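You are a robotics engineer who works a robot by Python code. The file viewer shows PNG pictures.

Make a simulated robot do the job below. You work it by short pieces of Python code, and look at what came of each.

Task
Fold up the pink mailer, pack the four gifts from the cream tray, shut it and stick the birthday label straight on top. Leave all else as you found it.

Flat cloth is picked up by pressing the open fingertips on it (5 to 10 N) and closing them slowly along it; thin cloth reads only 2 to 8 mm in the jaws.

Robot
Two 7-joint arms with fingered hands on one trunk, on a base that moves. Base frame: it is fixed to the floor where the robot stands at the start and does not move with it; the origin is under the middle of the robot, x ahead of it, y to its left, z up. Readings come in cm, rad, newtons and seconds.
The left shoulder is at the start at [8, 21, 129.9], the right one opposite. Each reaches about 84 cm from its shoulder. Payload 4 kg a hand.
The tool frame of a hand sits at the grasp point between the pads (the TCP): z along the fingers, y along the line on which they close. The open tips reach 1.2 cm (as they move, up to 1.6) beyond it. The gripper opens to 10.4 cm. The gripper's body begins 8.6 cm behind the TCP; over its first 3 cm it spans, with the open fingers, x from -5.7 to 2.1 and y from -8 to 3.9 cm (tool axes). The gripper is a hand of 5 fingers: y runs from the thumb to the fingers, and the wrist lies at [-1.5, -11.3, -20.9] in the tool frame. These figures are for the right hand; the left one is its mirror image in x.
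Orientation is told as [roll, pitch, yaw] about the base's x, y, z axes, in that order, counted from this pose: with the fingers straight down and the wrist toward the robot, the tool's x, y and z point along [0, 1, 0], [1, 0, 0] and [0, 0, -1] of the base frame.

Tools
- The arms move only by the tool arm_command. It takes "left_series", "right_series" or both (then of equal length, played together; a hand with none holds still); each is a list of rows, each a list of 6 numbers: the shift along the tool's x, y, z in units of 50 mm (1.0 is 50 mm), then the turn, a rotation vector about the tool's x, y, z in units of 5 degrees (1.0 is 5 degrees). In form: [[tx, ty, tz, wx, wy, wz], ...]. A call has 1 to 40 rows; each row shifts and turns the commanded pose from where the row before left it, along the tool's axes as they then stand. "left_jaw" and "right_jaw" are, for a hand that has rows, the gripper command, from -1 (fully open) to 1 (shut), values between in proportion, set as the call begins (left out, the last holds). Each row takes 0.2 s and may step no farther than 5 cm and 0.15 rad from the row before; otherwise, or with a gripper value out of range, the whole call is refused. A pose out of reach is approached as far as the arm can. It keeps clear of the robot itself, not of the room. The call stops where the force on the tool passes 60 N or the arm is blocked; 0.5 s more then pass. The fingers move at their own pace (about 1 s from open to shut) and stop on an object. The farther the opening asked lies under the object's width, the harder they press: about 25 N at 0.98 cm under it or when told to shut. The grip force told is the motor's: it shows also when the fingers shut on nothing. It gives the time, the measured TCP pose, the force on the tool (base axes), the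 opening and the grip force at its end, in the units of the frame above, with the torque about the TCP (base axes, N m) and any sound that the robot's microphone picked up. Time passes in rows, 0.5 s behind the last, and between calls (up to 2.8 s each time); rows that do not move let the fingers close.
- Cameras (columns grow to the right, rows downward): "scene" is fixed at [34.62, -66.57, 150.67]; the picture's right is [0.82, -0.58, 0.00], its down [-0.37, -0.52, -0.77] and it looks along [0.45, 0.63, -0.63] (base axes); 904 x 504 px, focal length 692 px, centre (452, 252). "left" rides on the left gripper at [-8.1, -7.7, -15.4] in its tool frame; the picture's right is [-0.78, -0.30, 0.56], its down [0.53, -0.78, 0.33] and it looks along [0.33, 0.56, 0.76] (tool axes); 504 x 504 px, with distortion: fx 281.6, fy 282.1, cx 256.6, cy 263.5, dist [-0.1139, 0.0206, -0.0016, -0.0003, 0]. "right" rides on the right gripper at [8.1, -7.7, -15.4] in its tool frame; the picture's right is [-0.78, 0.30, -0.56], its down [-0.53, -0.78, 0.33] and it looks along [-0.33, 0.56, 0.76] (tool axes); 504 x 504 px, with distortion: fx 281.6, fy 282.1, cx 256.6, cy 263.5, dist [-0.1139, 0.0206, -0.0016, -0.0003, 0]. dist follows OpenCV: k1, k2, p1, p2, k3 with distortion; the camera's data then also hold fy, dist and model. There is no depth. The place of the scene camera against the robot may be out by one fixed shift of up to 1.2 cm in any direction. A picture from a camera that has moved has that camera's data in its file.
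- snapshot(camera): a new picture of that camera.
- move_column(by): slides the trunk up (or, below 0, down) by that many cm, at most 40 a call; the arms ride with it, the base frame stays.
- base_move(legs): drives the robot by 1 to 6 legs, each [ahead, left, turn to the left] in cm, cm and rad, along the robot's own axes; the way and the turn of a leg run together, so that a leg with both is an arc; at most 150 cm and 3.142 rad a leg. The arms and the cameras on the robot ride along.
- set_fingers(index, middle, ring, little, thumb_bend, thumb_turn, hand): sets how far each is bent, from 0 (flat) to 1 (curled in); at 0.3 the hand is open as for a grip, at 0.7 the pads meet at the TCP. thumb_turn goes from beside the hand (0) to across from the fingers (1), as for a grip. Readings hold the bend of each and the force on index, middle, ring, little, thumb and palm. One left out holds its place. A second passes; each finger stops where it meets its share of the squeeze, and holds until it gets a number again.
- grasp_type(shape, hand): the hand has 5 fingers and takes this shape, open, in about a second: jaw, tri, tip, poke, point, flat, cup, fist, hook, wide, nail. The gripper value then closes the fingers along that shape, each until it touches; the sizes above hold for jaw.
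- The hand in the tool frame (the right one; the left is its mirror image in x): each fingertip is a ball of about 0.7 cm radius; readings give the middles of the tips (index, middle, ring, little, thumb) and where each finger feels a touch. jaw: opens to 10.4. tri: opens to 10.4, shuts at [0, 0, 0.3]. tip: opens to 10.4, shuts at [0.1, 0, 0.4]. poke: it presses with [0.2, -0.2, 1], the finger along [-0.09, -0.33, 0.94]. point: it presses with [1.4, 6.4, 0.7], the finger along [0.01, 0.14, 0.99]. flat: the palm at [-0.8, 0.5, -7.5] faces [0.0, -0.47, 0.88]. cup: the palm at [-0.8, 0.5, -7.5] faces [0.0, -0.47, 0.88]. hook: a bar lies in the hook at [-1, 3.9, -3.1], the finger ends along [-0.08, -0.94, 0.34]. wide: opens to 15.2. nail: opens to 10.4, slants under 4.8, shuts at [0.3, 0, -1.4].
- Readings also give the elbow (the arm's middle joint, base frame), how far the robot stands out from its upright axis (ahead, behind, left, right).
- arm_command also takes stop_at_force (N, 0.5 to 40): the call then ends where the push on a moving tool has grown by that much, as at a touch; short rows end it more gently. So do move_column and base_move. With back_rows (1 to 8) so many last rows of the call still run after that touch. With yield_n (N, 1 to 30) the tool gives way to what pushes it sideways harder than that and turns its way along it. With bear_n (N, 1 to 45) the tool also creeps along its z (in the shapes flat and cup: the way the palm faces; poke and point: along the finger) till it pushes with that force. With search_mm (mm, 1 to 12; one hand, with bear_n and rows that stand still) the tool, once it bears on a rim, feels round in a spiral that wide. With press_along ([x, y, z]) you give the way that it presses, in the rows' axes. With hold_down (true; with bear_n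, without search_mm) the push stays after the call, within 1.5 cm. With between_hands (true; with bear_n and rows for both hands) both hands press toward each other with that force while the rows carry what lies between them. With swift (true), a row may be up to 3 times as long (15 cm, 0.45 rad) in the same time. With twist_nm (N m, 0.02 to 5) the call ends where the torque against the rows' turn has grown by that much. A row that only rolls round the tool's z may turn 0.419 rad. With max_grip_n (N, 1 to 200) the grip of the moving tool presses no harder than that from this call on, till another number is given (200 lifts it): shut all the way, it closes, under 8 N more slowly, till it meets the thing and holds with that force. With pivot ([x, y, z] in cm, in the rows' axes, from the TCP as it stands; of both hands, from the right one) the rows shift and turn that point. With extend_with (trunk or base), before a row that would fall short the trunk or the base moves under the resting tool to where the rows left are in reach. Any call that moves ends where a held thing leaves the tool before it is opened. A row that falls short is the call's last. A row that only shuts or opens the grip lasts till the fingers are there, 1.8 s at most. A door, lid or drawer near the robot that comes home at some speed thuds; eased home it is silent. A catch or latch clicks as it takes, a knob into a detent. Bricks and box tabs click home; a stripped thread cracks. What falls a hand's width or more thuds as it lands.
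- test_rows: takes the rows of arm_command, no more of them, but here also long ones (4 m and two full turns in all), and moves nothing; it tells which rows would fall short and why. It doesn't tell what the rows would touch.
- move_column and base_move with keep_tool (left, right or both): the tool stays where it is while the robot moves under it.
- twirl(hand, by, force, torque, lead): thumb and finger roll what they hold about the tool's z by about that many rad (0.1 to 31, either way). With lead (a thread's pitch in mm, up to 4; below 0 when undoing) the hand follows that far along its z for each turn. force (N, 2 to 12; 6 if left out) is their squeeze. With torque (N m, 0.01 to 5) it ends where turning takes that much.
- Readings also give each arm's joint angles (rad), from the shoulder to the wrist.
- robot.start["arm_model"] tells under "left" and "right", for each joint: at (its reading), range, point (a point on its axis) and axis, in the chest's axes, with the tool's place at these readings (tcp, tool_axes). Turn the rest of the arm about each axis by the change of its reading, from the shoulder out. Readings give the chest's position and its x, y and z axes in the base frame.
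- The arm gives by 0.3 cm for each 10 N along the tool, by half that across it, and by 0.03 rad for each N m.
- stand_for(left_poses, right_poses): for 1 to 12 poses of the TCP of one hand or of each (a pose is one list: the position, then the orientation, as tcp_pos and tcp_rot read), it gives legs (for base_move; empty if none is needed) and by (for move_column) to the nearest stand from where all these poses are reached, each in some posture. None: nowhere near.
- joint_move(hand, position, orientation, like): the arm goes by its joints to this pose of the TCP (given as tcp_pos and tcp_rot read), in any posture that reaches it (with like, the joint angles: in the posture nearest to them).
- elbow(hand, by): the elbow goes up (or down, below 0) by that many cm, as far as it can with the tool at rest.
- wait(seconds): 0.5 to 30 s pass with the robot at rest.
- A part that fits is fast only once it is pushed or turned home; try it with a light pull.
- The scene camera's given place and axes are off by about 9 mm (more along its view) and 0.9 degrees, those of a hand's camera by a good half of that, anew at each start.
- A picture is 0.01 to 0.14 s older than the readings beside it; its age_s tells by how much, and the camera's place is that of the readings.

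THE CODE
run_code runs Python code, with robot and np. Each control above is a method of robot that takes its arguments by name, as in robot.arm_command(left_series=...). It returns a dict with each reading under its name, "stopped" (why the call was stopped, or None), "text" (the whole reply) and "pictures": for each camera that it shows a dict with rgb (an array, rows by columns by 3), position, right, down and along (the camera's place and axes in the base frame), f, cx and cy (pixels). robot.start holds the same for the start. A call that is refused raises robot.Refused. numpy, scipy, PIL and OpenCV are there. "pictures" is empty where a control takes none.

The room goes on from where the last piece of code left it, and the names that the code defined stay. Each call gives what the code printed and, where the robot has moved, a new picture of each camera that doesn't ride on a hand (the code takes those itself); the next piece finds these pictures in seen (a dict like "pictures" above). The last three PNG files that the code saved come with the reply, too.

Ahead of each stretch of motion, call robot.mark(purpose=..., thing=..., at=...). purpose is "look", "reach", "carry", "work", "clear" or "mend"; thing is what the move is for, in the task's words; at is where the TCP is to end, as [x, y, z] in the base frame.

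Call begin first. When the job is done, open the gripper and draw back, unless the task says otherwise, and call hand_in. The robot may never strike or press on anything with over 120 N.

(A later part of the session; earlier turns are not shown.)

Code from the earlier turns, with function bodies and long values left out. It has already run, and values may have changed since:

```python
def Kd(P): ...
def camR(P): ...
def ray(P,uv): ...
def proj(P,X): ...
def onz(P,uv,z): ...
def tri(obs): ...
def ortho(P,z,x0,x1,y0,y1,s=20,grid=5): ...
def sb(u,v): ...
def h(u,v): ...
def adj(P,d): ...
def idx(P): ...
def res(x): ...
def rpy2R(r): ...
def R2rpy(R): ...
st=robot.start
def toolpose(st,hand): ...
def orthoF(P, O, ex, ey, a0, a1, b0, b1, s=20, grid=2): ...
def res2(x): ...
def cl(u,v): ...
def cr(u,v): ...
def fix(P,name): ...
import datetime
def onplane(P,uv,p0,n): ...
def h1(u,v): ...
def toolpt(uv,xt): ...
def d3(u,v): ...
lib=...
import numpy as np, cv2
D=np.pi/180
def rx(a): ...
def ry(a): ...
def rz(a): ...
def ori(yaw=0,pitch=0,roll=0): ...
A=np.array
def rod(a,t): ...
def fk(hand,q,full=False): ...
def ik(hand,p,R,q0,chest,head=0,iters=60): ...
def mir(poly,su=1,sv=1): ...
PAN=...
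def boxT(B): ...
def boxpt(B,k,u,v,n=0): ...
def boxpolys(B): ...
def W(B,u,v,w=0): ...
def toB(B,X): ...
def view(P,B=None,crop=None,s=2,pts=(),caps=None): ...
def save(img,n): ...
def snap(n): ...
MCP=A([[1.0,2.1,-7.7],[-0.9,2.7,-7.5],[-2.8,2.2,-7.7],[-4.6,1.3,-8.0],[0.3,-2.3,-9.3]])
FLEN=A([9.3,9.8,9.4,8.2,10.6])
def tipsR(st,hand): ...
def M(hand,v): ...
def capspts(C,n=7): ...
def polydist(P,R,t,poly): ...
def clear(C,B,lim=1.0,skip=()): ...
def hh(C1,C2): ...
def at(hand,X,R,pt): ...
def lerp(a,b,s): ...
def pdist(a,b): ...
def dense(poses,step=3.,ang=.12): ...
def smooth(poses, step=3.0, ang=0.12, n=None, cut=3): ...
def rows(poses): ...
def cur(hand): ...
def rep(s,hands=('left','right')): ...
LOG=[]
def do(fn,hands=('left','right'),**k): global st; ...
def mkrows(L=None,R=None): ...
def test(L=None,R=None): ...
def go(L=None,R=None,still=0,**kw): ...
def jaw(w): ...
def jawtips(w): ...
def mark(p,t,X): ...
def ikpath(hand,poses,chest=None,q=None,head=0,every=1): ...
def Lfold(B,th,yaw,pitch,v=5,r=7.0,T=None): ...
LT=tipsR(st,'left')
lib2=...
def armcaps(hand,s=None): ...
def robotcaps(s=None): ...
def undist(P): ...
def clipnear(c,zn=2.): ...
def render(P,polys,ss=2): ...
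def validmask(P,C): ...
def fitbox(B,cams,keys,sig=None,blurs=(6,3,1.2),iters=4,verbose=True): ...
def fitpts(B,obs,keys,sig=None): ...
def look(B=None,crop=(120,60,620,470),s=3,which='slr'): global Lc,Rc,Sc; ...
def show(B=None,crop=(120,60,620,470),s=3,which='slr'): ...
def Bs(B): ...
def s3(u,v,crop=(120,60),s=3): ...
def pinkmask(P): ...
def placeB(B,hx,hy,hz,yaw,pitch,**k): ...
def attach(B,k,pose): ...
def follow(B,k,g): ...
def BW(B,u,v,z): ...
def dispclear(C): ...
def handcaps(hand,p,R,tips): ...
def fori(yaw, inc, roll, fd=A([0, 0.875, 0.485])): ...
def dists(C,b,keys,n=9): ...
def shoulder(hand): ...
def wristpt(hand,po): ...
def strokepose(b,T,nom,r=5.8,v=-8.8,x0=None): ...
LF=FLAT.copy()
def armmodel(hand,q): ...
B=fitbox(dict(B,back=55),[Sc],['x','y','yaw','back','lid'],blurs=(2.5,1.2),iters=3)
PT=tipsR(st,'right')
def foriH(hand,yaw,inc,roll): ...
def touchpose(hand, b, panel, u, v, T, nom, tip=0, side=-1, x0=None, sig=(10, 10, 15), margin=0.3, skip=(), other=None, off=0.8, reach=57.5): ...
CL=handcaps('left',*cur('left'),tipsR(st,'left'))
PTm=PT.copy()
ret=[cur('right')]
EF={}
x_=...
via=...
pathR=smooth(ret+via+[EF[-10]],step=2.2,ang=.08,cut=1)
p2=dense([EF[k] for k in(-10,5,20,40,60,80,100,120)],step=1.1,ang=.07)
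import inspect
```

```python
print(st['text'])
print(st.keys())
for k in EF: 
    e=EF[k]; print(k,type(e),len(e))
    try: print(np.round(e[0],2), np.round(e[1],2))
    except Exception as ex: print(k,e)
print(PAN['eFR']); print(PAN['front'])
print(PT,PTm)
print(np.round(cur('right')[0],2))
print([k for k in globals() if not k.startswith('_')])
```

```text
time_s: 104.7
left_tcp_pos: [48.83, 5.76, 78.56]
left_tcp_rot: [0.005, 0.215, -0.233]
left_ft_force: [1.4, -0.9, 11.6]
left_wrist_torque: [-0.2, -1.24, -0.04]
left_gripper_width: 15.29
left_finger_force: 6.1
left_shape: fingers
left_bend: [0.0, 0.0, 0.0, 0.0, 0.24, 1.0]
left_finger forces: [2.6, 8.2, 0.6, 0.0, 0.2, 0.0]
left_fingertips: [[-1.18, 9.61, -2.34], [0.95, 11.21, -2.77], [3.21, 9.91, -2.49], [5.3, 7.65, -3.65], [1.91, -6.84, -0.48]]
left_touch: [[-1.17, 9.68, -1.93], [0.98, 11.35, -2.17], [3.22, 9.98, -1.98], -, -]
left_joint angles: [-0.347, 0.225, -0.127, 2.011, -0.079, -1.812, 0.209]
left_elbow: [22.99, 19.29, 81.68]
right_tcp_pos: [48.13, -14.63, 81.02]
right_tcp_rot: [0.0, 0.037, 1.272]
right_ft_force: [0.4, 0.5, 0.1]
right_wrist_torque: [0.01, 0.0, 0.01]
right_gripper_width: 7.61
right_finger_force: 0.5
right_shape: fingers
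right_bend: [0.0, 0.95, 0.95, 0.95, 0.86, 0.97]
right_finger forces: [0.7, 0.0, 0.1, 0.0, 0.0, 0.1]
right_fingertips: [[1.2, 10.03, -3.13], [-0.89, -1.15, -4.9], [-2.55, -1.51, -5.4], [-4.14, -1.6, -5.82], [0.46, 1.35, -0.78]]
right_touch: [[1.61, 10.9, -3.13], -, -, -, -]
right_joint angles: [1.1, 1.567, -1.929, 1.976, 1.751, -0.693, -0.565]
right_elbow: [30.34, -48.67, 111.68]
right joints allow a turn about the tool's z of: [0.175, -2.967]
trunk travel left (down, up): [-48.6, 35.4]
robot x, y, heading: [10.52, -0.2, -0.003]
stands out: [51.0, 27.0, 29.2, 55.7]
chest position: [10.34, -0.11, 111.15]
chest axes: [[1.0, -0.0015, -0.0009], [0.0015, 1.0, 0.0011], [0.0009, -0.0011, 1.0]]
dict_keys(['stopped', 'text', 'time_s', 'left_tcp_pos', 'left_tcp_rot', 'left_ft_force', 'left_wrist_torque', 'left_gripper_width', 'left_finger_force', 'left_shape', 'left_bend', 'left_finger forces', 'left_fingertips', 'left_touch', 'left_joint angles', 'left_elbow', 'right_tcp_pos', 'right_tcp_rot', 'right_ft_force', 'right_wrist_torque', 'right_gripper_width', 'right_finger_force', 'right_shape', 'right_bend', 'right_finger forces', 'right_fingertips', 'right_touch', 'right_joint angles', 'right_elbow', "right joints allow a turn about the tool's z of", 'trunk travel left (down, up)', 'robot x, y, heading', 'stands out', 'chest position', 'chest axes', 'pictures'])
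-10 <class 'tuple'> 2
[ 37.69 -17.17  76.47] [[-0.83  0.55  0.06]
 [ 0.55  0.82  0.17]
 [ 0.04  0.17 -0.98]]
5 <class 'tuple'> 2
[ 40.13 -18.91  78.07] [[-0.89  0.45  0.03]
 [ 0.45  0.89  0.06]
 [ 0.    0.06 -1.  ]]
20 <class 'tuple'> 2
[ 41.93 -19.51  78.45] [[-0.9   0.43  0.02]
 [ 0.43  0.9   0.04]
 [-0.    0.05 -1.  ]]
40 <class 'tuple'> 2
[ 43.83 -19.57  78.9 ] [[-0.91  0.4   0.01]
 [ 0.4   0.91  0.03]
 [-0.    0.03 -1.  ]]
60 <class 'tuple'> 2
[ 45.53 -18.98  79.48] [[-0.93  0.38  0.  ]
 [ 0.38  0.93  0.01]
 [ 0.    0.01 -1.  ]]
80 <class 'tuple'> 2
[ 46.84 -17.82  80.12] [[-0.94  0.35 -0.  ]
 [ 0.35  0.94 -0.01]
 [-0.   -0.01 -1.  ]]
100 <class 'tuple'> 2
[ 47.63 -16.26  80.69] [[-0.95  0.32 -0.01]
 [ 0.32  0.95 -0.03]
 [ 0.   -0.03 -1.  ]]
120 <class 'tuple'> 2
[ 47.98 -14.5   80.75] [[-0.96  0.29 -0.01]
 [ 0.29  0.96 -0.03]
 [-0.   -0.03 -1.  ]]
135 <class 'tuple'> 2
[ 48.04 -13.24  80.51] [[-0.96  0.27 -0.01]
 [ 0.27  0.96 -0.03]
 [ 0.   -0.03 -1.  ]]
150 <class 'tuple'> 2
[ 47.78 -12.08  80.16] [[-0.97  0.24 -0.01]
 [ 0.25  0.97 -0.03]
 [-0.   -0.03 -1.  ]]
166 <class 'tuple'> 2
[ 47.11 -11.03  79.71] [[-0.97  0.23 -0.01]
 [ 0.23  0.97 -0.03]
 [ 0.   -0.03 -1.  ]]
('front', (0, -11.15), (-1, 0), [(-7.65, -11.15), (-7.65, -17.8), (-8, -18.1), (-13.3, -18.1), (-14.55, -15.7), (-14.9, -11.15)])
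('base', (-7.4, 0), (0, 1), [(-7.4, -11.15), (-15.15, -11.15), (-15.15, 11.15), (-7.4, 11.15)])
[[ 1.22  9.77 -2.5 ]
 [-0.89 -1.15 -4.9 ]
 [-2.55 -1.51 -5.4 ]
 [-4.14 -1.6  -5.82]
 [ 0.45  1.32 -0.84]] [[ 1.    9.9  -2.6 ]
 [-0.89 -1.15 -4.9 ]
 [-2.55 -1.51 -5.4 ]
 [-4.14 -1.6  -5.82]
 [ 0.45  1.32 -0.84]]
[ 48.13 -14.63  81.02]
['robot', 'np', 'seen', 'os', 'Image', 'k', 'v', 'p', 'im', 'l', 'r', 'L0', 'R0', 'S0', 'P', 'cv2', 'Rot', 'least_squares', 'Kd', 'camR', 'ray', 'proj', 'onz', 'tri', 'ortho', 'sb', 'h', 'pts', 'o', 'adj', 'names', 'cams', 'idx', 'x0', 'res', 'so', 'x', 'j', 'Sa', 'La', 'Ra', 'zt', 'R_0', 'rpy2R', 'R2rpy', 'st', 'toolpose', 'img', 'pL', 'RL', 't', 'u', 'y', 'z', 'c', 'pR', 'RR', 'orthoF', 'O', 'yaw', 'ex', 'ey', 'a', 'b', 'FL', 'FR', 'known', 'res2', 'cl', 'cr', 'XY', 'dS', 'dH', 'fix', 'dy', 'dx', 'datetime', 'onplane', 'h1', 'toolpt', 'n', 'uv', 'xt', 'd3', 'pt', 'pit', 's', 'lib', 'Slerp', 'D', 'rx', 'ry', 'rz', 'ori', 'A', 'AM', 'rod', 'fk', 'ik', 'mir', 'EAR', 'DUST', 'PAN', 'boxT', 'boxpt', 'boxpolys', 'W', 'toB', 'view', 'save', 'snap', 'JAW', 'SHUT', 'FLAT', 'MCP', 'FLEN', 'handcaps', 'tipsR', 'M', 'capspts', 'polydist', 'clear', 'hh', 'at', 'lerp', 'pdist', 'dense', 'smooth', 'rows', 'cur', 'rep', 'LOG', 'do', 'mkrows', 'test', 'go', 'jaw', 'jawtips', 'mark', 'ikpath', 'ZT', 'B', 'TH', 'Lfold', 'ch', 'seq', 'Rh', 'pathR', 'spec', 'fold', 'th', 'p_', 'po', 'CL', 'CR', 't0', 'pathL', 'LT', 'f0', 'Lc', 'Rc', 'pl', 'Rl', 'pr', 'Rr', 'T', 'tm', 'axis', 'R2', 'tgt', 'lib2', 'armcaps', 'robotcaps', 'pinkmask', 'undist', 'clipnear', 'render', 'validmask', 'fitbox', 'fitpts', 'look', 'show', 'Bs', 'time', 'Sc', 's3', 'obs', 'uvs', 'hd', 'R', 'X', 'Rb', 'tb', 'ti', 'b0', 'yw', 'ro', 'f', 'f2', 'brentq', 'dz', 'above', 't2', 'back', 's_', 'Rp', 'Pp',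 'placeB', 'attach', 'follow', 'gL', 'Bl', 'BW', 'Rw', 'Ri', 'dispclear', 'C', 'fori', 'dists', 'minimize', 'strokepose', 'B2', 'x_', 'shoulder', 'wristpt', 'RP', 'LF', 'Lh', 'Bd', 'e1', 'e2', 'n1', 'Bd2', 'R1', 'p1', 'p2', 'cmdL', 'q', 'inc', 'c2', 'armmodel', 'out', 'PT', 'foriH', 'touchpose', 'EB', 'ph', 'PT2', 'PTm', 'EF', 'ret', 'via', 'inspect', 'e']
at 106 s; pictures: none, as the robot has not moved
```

```python
p,R=cur('right')
tip=p+R@A(st['right_fingertips'][0]); tc=p+R@A(st['right_touch'][0])
def topanel(b,k,X):
    o=boxpt(b,k,0,0,0); eu=boxpt(b,k,1,0,0)-o; ev=boxpt(b,k,0,1,0)-o; en=boxpt(b,k,0,0,1)-o
    return A([(X-o)@eu,(X-o)@ev,(X-o)@en])
print(topanel(B,'eFR',tip),topanel(B,'eFR',tc),toB(B,tip))
for a in (120,135,150,166):
    b=dict(B,eFR=a); po=EF[a]; t_=po[0]+po[1]@A(st['right_fingertips'][0]); print(a,np.round(topanel(b,'eFR',t_),2),np.round(toB(b,t_),2), clear(handcaps('right',*po,PTm),b,1.0))
CL=handcaps('left',*cur('left'),tipsR(st,'left'))
print(hh(CL,handcaps('right',*EF[166],PTm)))
```

```text
[-11.85 -16.18  -0.79] [-11.95 -16.25   0.16] [-4.18 -9.24  5.63]
120 [-11.68 -15.96  -0.5 ] [-4.42 -9.18  5.37] [('eFR', 'idx3', -0.16)]
135 [-11.62 -16.04  -0.45] [-5.01 -8.01  5.13] [('eFR', 'idx3', -0.22)]
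150 [-11.54 -16.13  -0.42] [-5.87 -7.05  4.79] [('eFR', 'idx3', -0.27)]
166 [-11.43 -16.24  -0.42] [-7.   -6.32  4.33] [('front', 'idx3', 0.89), ('eFR', 'idx3', -0.29)]
(5.1, 'idx1', 'idx3')
at 106 s; pictures: none, as the robot has not moved
```

```python
print(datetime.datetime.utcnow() if hasattr(datetime,'datetime') else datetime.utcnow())
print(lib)
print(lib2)
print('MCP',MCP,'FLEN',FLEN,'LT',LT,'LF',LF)
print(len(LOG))
seenb=set()
for s_ in LOG:
    for hd in('left','right'):
        try:
            key=(hd,tuple(s_[hd+'_bend']))
            if key in seenb: continue
            seenb.add(key); print(hd,s_[hd+'_shape'],s_[hd+'_bend'],np.round(A(s_[hd+'_fingertips'])*M(hd,[1,1,1]),1).tolist())
        except Exception as e: pass
```

```text
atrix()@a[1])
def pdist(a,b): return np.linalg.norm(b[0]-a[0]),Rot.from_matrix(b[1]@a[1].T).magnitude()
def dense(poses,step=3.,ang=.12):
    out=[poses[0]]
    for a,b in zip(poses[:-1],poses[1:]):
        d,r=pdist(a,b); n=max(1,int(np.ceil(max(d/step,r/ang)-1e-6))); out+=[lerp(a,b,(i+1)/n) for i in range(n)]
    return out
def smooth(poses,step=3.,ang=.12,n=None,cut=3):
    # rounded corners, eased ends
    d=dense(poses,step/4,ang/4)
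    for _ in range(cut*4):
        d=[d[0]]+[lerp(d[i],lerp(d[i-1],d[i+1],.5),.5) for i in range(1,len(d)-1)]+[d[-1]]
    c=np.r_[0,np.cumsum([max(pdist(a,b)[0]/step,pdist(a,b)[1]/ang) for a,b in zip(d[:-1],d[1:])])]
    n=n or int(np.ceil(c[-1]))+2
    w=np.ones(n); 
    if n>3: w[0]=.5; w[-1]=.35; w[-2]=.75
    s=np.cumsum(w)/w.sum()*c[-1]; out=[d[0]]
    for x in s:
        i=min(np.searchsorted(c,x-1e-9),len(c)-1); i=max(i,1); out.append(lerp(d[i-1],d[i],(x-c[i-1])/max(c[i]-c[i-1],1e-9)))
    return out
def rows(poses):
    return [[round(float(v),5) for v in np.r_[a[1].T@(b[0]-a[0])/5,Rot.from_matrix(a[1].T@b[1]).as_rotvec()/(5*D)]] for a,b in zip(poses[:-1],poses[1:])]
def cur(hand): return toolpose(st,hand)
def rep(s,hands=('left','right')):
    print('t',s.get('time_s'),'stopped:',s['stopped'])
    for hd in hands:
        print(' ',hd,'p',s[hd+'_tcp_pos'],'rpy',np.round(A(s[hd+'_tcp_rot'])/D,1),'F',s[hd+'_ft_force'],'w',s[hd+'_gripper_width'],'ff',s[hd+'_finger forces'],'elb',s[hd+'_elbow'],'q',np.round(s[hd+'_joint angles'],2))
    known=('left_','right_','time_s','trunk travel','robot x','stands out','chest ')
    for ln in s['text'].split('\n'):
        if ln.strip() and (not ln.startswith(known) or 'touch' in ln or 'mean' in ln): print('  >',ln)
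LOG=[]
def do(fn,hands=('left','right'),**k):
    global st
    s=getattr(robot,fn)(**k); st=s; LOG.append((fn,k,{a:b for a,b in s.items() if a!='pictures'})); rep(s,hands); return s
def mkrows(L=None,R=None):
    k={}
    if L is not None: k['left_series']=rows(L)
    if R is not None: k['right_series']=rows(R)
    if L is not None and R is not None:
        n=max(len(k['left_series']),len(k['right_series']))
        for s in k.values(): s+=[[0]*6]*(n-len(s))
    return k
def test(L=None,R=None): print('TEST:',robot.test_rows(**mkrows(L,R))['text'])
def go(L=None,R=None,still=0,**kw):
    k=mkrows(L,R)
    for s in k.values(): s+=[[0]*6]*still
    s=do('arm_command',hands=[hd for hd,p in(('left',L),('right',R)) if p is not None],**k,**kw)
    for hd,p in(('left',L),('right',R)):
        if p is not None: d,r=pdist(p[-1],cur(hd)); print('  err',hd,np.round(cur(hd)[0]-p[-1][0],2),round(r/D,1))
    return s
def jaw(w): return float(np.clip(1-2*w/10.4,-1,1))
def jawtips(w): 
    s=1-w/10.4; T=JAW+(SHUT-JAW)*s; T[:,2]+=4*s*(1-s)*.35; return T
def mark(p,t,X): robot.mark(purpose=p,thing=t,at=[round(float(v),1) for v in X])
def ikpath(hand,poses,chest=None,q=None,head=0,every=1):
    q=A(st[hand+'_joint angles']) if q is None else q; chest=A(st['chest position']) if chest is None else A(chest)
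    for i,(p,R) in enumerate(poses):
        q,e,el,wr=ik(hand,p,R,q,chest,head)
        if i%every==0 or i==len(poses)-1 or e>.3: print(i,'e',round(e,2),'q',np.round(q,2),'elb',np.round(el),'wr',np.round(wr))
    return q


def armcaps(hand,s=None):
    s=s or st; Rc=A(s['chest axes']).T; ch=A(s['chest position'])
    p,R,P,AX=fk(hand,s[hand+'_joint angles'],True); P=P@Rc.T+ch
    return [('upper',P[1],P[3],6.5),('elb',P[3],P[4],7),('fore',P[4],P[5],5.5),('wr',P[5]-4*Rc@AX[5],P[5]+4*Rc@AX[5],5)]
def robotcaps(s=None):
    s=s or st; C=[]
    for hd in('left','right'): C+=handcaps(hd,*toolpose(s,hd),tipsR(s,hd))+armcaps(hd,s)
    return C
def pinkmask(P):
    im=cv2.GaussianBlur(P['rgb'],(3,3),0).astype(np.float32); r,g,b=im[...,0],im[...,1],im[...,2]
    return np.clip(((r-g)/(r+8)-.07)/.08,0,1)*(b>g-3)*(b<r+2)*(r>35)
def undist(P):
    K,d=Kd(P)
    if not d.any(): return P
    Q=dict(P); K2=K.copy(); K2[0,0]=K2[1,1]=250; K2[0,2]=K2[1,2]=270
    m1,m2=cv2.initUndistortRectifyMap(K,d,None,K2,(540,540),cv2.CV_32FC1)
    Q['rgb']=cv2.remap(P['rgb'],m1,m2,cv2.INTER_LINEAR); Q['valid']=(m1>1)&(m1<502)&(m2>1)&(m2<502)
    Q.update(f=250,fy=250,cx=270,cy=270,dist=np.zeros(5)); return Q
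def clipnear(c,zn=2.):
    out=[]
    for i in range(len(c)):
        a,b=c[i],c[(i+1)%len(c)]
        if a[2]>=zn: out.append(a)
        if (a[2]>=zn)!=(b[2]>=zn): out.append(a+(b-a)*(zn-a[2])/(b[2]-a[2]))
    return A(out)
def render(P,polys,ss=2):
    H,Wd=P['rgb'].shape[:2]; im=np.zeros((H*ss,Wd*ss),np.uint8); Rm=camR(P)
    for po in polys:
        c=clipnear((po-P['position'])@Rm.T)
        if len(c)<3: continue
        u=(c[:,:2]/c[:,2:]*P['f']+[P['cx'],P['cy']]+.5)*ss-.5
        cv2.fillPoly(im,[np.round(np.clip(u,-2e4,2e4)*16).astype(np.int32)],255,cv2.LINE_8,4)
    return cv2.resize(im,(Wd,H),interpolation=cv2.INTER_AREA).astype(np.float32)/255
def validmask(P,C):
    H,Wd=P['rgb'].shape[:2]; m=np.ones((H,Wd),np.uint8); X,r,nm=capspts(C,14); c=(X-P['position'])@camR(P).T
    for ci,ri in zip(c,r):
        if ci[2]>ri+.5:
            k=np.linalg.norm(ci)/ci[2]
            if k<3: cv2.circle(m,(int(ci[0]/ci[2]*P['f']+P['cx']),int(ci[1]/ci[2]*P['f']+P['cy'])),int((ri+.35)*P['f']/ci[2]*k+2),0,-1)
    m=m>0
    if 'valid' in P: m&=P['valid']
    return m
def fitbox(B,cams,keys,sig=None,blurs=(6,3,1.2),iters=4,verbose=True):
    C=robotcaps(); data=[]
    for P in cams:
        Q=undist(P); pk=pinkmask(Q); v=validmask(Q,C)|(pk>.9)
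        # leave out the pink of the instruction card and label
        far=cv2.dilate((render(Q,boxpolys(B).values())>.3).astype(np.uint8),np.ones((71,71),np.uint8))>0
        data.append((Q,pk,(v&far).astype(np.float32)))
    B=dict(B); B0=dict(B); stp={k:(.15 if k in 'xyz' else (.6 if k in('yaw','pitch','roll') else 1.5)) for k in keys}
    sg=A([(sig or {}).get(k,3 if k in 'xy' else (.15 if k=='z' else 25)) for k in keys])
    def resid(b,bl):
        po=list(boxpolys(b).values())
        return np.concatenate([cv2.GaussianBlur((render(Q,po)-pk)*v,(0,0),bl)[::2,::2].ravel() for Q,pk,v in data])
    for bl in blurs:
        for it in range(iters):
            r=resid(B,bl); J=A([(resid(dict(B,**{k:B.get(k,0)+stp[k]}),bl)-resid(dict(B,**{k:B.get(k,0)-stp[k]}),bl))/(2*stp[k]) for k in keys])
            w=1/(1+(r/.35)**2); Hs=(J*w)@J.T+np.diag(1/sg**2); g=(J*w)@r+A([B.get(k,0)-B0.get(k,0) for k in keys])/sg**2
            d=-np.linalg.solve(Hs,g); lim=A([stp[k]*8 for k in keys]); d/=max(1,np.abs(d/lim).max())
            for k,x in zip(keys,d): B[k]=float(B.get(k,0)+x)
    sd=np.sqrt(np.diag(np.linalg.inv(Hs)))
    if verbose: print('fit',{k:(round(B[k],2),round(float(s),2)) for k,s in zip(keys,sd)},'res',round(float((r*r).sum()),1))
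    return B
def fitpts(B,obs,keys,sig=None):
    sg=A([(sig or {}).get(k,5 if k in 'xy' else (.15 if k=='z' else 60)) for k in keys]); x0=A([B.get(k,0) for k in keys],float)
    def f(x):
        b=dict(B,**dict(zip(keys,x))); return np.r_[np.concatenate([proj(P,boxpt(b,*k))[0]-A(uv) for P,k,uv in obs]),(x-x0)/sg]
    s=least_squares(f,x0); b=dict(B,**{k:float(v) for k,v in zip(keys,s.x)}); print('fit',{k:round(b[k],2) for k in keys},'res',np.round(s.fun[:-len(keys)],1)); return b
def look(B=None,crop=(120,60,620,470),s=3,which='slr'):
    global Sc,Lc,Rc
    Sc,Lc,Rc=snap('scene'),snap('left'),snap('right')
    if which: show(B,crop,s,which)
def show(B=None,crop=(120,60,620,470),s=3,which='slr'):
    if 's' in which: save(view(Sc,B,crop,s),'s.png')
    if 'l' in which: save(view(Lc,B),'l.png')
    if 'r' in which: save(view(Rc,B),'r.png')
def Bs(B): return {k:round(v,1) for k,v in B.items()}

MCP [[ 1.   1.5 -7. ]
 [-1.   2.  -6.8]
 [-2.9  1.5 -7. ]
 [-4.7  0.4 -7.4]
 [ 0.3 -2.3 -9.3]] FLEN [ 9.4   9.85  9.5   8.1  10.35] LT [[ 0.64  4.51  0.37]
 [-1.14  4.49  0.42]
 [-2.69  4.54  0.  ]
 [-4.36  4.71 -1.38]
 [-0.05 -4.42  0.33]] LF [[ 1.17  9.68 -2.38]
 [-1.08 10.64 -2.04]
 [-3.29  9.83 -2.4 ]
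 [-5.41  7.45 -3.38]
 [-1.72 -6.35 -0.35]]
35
at 106 s; pictures: none, as the robot has not moved
```

```python
i=lib.find('def handcaps'); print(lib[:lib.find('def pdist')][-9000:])
seenb=set()
for fn,k,s_ in LOG:
    for hd in('left','right'):
        key=(hd,tuple(s_[hd+'_bend']))
        if key in seenb: continue
        seenb.add(key); T_=np.round(A(s_[hd+'_fingertips'])*M(hd,[1,1,1]),1); print(hd,s_[hd+'_shape'],s_[hd+'_bend'],T_[0].tolist(),T_[1].tolist(),T_[4].tolist())
```

```text
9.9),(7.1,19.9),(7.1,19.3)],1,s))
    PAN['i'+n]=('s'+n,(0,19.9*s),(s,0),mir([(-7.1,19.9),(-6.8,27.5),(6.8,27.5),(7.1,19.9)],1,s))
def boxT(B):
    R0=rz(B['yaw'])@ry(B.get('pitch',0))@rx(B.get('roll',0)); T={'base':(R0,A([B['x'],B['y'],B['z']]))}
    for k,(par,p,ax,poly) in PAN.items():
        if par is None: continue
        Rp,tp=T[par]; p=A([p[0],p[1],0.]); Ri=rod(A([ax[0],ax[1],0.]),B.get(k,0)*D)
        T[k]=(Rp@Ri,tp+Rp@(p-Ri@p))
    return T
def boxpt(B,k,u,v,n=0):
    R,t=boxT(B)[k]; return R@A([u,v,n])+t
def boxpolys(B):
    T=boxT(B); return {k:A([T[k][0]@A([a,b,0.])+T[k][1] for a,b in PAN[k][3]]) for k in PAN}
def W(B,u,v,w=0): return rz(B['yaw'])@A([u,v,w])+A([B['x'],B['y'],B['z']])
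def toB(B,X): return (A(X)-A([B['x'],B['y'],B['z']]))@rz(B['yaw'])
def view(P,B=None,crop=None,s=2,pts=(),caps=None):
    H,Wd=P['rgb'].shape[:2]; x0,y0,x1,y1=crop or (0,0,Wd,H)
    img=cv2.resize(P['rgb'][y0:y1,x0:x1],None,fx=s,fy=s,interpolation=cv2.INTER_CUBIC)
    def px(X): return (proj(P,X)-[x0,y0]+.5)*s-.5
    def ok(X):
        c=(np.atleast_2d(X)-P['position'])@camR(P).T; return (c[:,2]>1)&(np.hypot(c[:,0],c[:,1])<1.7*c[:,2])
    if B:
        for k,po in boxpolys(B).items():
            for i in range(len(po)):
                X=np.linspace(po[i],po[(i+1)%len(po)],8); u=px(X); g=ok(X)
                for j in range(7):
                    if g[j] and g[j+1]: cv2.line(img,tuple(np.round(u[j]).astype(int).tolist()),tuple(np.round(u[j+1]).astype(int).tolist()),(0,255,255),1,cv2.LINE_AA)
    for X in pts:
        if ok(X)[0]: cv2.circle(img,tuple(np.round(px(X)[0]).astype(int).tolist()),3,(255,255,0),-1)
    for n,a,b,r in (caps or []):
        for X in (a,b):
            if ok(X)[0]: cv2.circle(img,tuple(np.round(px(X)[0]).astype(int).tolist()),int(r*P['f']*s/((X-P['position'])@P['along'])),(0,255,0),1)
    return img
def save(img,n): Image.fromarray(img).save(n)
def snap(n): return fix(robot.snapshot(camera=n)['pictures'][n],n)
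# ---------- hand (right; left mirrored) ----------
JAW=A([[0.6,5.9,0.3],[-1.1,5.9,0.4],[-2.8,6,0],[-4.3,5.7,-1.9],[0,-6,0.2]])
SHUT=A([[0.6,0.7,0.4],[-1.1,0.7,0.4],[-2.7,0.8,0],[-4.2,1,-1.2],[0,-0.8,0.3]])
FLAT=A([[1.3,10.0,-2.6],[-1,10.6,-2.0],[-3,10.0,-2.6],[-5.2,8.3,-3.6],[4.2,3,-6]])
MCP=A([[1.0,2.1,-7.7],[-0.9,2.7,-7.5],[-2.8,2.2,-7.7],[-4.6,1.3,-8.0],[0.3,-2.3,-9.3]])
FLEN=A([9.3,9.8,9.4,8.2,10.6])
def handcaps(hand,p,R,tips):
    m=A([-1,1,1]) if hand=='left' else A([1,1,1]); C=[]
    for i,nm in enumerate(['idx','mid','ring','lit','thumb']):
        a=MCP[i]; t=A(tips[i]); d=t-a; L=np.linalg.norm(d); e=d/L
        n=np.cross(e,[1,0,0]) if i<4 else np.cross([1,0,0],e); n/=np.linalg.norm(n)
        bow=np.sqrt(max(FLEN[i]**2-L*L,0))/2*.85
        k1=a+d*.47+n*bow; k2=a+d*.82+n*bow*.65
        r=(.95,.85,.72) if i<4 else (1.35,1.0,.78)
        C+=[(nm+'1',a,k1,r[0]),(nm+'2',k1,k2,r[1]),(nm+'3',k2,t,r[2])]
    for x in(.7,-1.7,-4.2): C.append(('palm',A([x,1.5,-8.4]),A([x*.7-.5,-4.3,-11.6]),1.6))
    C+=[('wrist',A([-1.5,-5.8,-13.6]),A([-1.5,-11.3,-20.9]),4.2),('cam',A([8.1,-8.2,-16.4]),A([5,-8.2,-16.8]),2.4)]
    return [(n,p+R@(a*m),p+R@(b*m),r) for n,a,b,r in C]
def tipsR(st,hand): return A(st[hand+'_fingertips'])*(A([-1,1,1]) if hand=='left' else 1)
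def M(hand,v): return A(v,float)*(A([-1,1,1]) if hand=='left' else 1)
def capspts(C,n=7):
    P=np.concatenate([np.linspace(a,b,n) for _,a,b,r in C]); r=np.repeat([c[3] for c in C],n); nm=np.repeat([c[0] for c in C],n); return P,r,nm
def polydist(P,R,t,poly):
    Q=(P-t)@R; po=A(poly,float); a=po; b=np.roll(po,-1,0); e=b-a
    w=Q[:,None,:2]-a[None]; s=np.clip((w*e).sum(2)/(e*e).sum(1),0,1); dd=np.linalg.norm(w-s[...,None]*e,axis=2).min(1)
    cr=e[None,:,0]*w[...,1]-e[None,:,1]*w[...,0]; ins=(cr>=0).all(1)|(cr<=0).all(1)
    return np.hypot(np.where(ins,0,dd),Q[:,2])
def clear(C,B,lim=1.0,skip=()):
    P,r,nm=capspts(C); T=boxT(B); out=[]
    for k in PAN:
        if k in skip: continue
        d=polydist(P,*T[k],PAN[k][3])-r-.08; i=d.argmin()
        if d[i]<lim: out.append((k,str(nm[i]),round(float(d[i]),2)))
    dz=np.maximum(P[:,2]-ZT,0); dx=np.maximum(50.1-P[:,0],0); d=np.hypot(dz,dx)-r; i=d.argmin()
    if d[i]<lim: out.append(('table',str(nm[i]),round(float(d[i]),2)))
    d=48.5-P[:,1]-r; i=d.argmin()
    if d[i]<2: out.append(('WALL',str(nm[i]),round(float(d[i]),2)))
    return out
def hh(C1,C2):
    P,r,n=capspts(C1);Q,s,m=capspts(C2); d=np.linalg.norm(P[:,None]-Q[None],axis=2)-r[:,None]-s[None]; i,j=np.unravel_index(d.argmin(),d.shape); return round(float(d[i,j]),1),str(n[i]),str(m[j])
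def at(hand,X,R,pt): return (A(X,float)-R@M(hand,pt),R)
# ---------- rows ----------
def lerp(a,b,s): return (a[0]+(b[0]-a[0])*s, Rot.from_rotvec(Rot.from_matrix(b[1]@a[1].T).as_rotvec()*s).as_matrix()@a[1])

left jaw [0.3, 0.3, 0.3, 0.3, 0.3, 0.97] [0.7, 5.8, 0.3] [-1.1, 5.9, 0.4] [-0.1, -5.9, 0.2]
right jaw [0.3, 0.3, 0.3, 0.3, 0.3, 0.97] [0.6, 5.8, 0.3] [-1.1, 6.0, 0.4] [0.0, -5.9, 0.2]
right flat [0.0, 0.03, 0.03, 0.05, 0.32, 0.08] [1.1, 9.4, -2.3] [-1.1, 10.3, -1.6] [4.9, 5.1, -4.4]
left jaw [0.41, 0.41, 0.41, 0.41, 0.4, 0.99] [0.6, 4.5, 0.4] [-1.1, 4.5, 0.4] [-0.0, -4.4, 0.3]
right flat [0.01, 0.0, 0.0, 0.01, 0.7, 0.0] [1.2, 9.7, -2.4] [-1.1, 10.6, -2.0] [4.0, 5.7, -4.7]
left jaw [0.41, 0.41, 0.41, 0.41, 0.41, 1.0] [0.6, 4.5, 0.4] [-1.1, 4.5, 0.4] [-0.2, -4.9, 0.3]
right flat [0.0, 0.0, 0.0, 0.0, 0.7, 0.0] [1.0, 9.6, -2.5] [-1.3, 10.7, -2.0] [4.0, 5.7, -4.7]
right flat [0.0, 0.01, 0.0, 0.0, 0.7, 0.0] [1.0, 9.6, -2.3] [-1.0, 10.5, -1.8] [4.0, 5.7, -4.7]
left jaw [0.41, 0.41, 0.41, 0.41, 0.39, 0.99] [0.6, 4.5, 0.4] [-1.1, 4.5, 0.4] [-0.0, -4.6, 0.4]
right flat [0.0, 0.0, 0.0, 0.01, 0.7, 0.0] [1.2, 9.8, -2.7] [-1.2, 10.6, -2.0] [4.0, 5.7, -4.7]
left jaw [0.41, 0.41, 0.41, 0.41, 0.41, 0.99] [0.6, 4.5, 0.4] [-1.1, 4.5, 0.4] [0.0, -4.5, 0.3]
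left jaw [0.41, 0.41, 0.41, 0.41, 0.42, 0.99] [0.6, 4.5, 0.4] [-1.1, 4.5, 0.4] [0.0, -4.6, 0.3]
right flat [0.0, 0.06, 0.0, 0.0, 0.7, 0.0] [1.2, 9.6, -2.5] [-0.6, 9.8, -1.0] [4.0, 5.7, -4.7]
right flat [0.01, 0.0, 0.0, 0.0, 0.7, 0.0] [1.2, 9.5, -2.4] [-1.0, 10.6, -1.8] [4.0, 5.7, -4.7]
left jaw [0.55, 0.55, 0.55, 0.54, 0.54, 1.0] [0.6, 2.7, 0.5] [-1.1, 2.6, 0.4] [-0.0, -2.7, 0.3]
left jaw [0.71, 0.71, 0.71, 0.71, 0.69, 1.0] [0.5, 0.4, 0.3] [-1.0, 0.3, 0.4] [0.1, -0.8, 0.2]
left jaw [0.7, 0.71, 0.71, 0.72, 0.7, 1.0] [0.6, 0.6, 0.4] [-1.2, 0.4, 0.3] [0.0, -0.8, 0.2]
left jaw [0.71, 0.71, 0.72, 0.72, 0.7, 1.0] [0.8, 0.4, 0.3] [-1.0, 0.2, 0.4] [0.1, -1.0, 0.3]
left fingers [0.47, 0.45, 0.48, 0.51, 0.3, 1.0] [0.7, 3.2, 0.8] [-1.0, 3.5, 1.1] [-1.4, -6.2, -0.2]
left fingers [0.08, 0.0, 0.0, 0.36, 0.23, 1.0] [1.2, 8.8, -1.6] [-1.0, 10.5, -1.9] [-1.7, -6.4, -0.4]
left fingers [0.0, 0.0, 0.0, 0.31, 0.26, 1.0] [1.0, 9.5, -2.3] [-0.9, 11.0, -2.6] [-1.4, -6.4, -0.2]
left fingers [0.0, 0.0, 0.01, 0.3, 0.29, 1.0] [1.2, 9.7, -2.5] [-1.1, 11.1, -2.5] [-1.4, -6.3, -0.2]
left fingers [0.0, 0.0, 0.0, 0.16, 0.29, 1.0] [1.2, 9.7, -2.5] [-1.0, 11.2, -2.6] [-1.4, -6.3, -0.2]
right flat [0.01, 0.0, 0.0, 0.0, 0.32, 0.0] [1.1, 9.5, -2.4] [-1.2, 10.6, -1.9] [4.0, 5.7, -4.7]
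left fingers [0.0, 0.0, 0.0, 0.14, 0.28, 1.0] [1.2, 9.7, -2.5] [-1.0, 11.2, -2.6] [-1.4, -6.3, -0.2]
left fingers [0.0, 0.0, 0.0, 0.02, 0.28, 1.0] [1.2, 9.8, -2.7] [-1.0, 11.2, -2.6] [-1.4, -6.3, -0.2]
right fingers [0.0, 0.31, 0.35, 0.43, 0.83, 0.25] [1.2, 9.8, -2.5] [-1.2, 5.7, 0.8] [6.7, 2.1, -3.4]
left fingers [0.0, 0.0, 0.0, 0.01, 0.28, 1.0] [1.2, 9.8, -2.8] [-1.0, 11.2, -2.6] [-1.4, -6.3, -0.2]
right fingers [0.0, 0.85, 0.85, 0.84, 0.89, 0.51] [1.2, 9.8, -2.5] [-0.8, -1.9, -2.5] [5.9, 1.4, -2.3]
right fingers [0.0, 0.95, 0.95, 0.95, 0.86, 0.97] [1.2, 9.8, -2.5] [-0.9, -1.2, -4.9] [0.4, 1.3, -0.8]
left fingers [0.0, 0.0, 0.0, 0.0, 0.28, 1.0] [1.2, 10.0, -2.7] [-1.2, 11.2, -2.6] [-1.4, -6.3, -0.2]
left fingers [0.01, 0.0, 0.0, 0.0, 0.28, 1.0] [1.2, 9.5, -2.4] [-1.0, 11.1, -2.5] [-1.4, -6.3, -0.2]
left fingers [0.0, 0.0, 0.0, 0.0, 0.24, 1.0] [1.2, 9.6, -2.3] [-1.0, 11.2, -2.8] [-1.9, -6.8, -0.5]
at 106 s; pictures: none, as the robot has not moved
```

```python
def frameB(b,gam=0,beta=20,rho=0,hand='right'):
    # handshake frame at the box's right end (or mirrored for the left hand at its left end)
    R=A([[0,1,0],[0,0,1],[1,0,0]],float)   # columns x=up,y=u,z=v
    R=rz(gam)@rx(-beta)@R@rz(rho)
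    if hand=='left': R=np.diag([1,-1,1])@R@np.diag([-1,1,1])
    return rz(b['yaw'])@R
print(np.round(frameB(dict(yaw=0),0,20),2), np.linalg.det(frameB(B,10,20,5,'left')))
WIDE=A([[0.75,8.3,-1.3],[-1.1,8.4,-1.2],[-2.9,8.4,-1.6],[-4.6,7.6,-3.2],[0,-8.3,-1.3]])
tipnow=A(st['right_fingertips'][0])
E2={}
for a,n_,v_ in((135,-.65,-16.0),(150,-.55,-15.95),(166,-.5,-15.95)):
    b=dict(B,eFR=a); E2[a]=at('right',boxpt(b,'eFR',-11.65,v_,n_),EF[a][1],tipnow)
fw=[cur('right'),E2[135],E2[150],E2[166]]
b34=dict(B,eFR=92)
pre=at('right',W(B,17.5,-21.5,6.0),frameB(B,35,25),WIDE[0])
out=at('right',W(B,0.5,-14.5,7.5),EF[120][1],tipnow)
bk=[E2[166],E2[150],(EF[120][0]+W(B,.3,-.5,.3)-W(B,0,0,0),EF[120][1]),out,lerp(out,pre,.5),pre]
bk[4]=(bk[4][0]+A([0,-1,2.5]),bk[4][1])
Pf=dense(fw,.8,.05); Pb=smooth(bk,2.6,.13,cut=1)
print(len(Pf),len(Pb))
for i,po in enumerate(Pb):
    C=handcaps('right',*po,PTm); print(i,np.round(toB(B,po[0]+po[1]@tipnow),1),clear(C,b34,.8),dispclear(C),hh(C,CL)[0])
print(clear(handcaps('right',*pre,WIDE),b34,3))
ikpath('right',Pf+Pb[1:],every=3)
test(R=Pf+Pb[1:])
```

```text
[[ 0.    1.    0.  ]
 [ 0.34  0.    0.94]
 [ 0.94  0.   -0.34]] 1.0
7 19
0 [-7.1 -6.6  4.5] [('eFR', 'idx1', -1.0)] (28.5, 'lit1') 5.3
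1 [-6.  -7.3  4.9] [('eFR', 'idx2', -0.77)] (27.5, 'lit1') 5.6
2 [-4.4 -9.2  5.5] [('eFR', 'idx2', -0.81)] (26.2, 'lit1') 7.3
3 [ -2.8 -11.    6.2] [('eFR', 'idx3', -0.57)] (24.8, 'lit1') 9.1
4 [ -1.2 -12.7   6.8] [] (23.4, 'lit1') 11.1
5 [  0.6 -14.3   7.6] [] (22.0, 'lit1') 13.1
6 [  2.5 -14.9   8.6] [] (20.8, 'palm') 14.3
7 [  4.3 -15.3   9.5] [] (19.8, 'palm') 15.4
8 [  6.1 -15.8  10.2] [] (18.9, 'palm') 16.7
9 [  7.8 -16.3  10.9] [] (18.1, 'palm') 18.2
10 [  9.6 -17.   11.4] [] (17.5, 'palm') 19.7
11 [ 11.3 -17.7  11.7] [] (16.8, 'palm') 21.1
12 [ 12.9 -18.3  11.3] [] (15.9, 'idx3') 22.2
13 [ 14.4 -18.9  10.7] [] (14.4, 'idx3') 23.2
14 [ 15.9 -19.5  10. ] [] (12.9, 'idx3') 24.2
15 [ 17.2 -20.2   9.2] [] (11.6, 'idx3') 25.2
16 [ 18.5 -20.9   8.3] [] (10.4, 'idx3') 25.9
17 [ 19.4 -21.5   7.5] [] (9.7, 'idx3') 26.1
18 [ 19.8 -21.7   7.2] [] (9.4, 'idx3') 26.2
[('table', 'lit3', 1.36)]
0 e 0.0 q [ 1.1   1.56 -1.93  1.96  1.76 -0.7  -0.58] elb [ 30. -49. 112.] wr [ 46. -25. 102.]
3 e 0.01 q [ 1.04  1.54 -1.94  1.96  1.73 -0.68 -0.55] elb [ 32. -48. 111.] wr [ 47. -24. 102.]
6 e 0.01 q [ 0.99  1.53 -1.96  1.98  1.67 -0.66 -0.49] elb [ 33. -47. 111.] wr [ 46. -22. 101.]
9 e 0.0 q [ 1.15  1.56 -1.9   1.93  1.85 -0.75 -0.7 ] elb [ 29. -49. 112.] wr [ 47. -27. 103.]
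12 e 0.0 q [ 1.24  1.51 -1.8   1.74  2.06 -0.95 -0.89] elb [ 26. -50. 110.] wr [ 51. -34. 104.]
15 e 0.0 q [ 1.27  1.38 -1.71  1.54  2.19 -1.1  -0.8 ] elb [ 25. -50. 106.] wr [ 53. -39. 102.]
18 e 0.0 q [ 1.28  1.25 -1.64  1.37  2.27 -1.19 -0.65] elb [ 24. -49. 102.] wr [ 54. -43.  99.]
21 e 0.0 q [ 1.29  1.11 -1.6   1.24  2.31 -1.2  -0.48] elb [ 24. -47.  98.] wr [ 53. -46.  94.]
24 e 0.01 q [ 1.3   1.02 -1.57  1.18  2.33 -1.18 -0.36] elb [ 23. -46.  95.] wr [ 53. -47.  90.]
TEST: every row is in reach
right fingertips at the last pose, as now bent (base frame): [[68.1, -23.9, 84.5], [58.3, -29.5, 84.1], [58.3, -30.7, 82.8], [58.5, -31.8, 81.5], [59.6, -24.7, 83.6]]
at 106 s; pictures: scene
```

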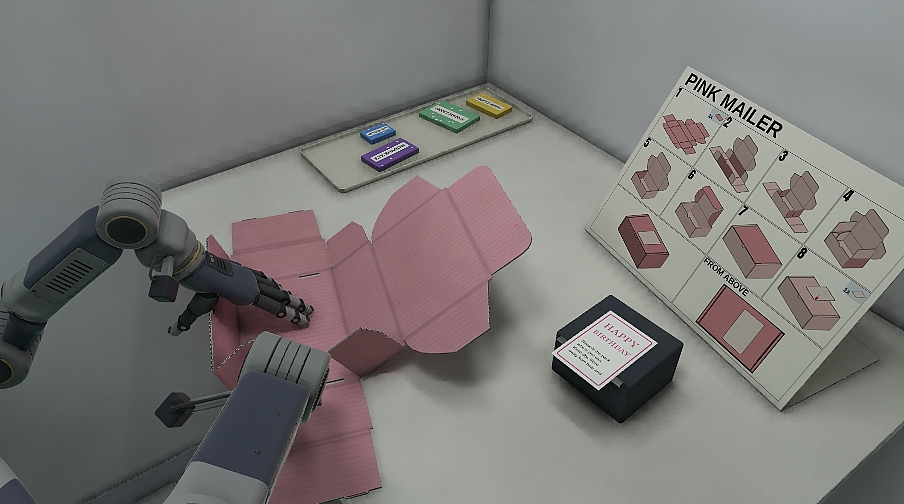

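```python
mark('work','right front ear of the pink mailer',Pf[-1][0])
go(R=Pf,stop_at_force=7)
print(st['left_finger forces'],st['left_ft_force'],st['right_fingertips'][0])
look(dict(B,eFR=163),which='lr')
```

```text
t 108.2 stopped: None
  right p [46.94, -11.43, 79.71] rpy [-0.1  2.1 76.4] F [3.0, -1.9, -0.6] w 7.71 ff [3.2, 0.0, 0.1, 0.1, 0.0, 0.1] elb [33.12, -47.14, 111.37] q [ 0.99  1.56 -1.98  1.99  1.66 -0.64 -0.47]
  > left_touch: [-, [1.13, 11.29, -2.31], -, -, [0.68, -2.79, -6.48]]
  > right_touch: [[2.21, 10.72, -3.21], -, -, -, -]
  > right joints allow a turn about the tool's z of: [0.175, -3.142]
  err right [-0.01 -0.14 -0.21] 0.3
[0.0, 9.8, 0.2, 0.0, 3.1, 0.1] [-1.8, 0.1, 12.3] [1.68, 10.18, -3.24]
at 108 s; pictures: scene, l.png, r.png
```

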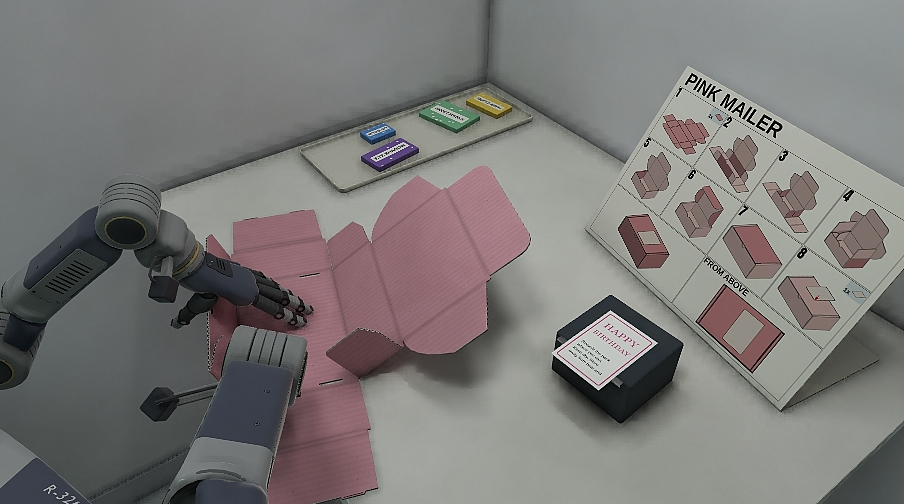

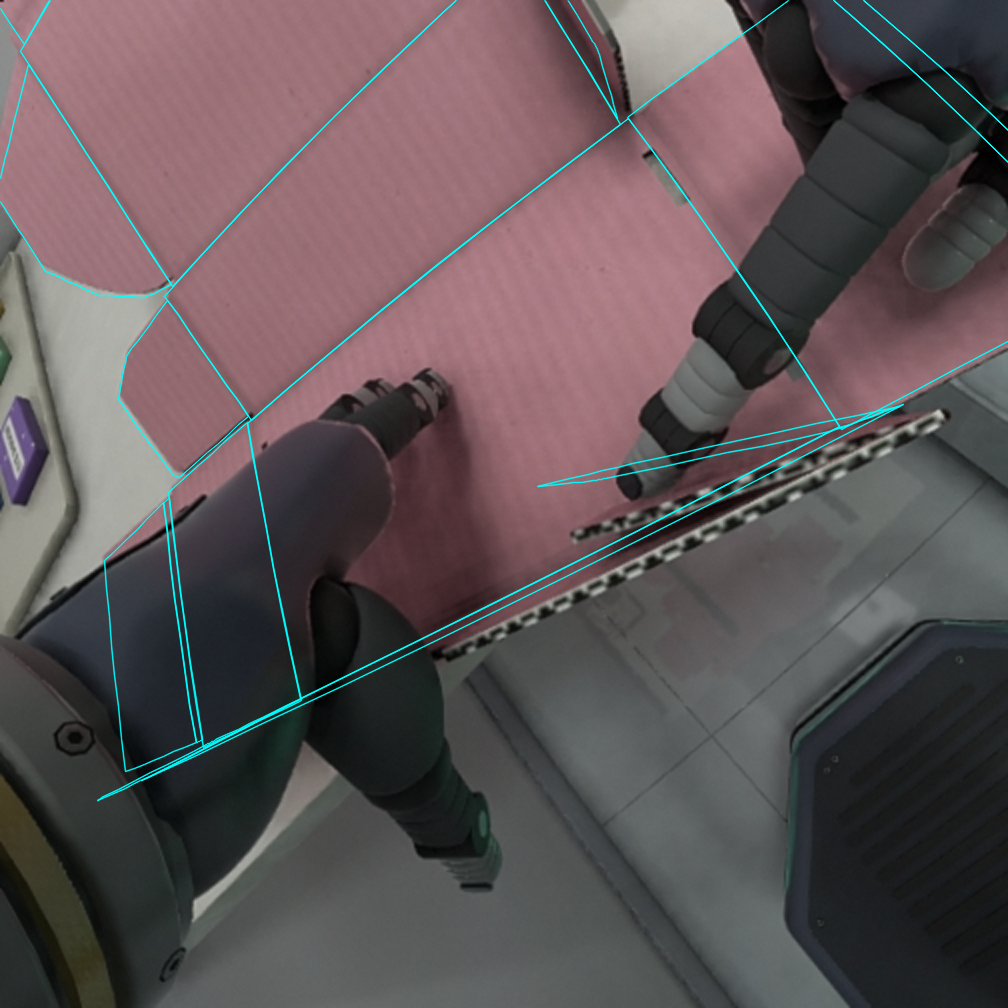

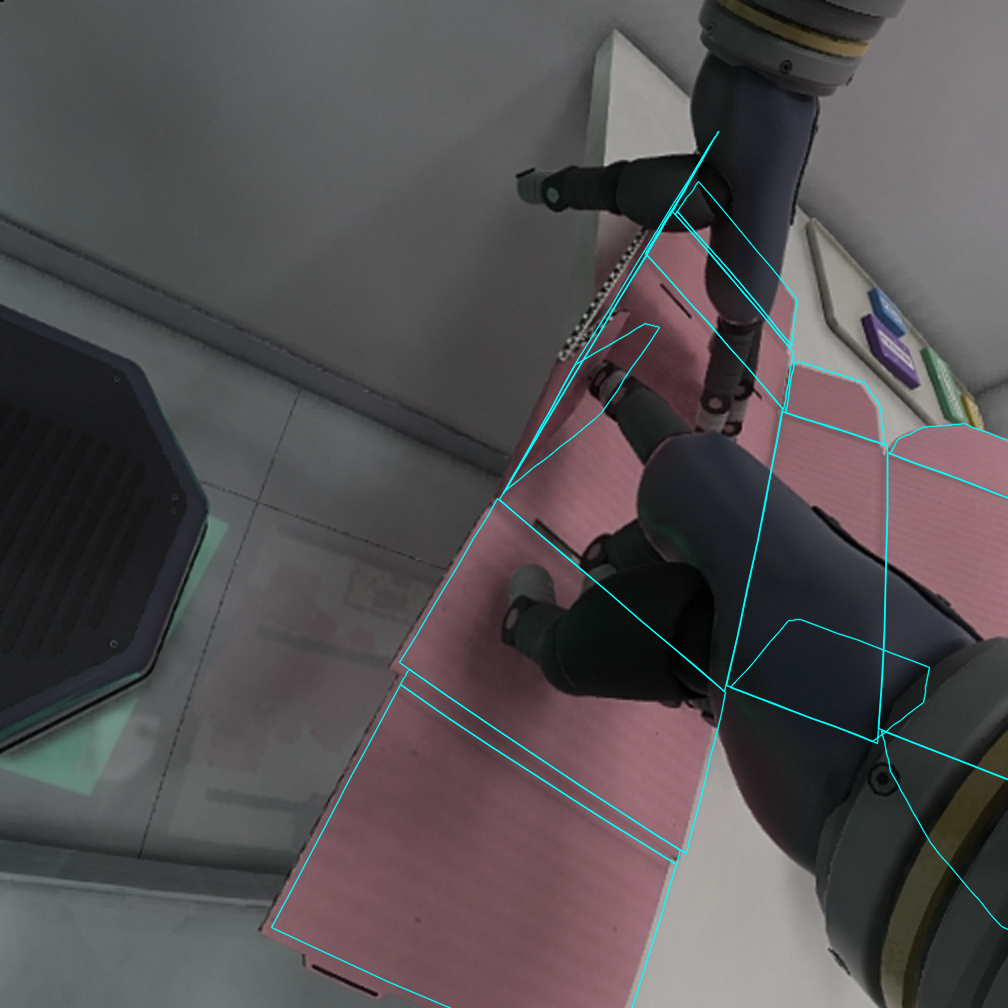

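```python
mark('reach','back and front walls of the pink mailer',Pb[-1][0])
go(R=Pb,stop_at_force=10) if False else go(R=Pb)
do('grasp_type',hands=('right',),shape='wide',hand='right')
print(st['right_bend'],st['right_fingertips'])
look(dict(B,eFR=92))
```

```text
t 112.4 stopped: None
  right p [58.17, -24.55, 82.69] rpy [65.   0.1 15.6] F [0.8, 0.8, 0.1] w 6.89 ff [0.0, 0.1, 0.0, 0.0, 0.0, 0.0] elb [23.25, -47.09, 97.31] q [ 1.31  1.08 -1.67  1.19  2.44 -1.13 -0.4 ]
  > left_touch: [[-1.19, 9.78, -1.97], [1.09, 11.35, -2.42], -, -, [0.71, -2.7, -6.57]]
  > right joints allow a turn about the tool's z of: [2.618, -1.047]
  err right [ 0.02  0.19 -0.23] 0.1
t 113.3 stopped: None
  right p [58.16, -24.54, 82.69] rpy [64.9  0.1 15.6] F [-0.3, -0.6, -0.7] w 12.64 ff [0.1, 0.1, 0.0, 0.1, 0.0, 0.0] elb [23.25, -47.09, 97.31] q [ 1.31  1.08 -1.67  1.19  2.44 -1.13 -0.4 ]
  > left_touch: [[-1.24, 9.81, -1.94], [1.08, 11.3, -2.33], -, -, [0.68, -2.73, -6.57]]
[0.14, 0.21, 0.17, 0.11, 0.0, 0.84] [[0.59, 8.19, -1.39], [-1.11, 7.5, -1.01], [-2.8, 7.89, -1.42], [-4.33, 6.98, -2.94], [0.18, -8.19, -1.17]]
at 114 s; pictures: scene, s.png, l.png, r.png
```

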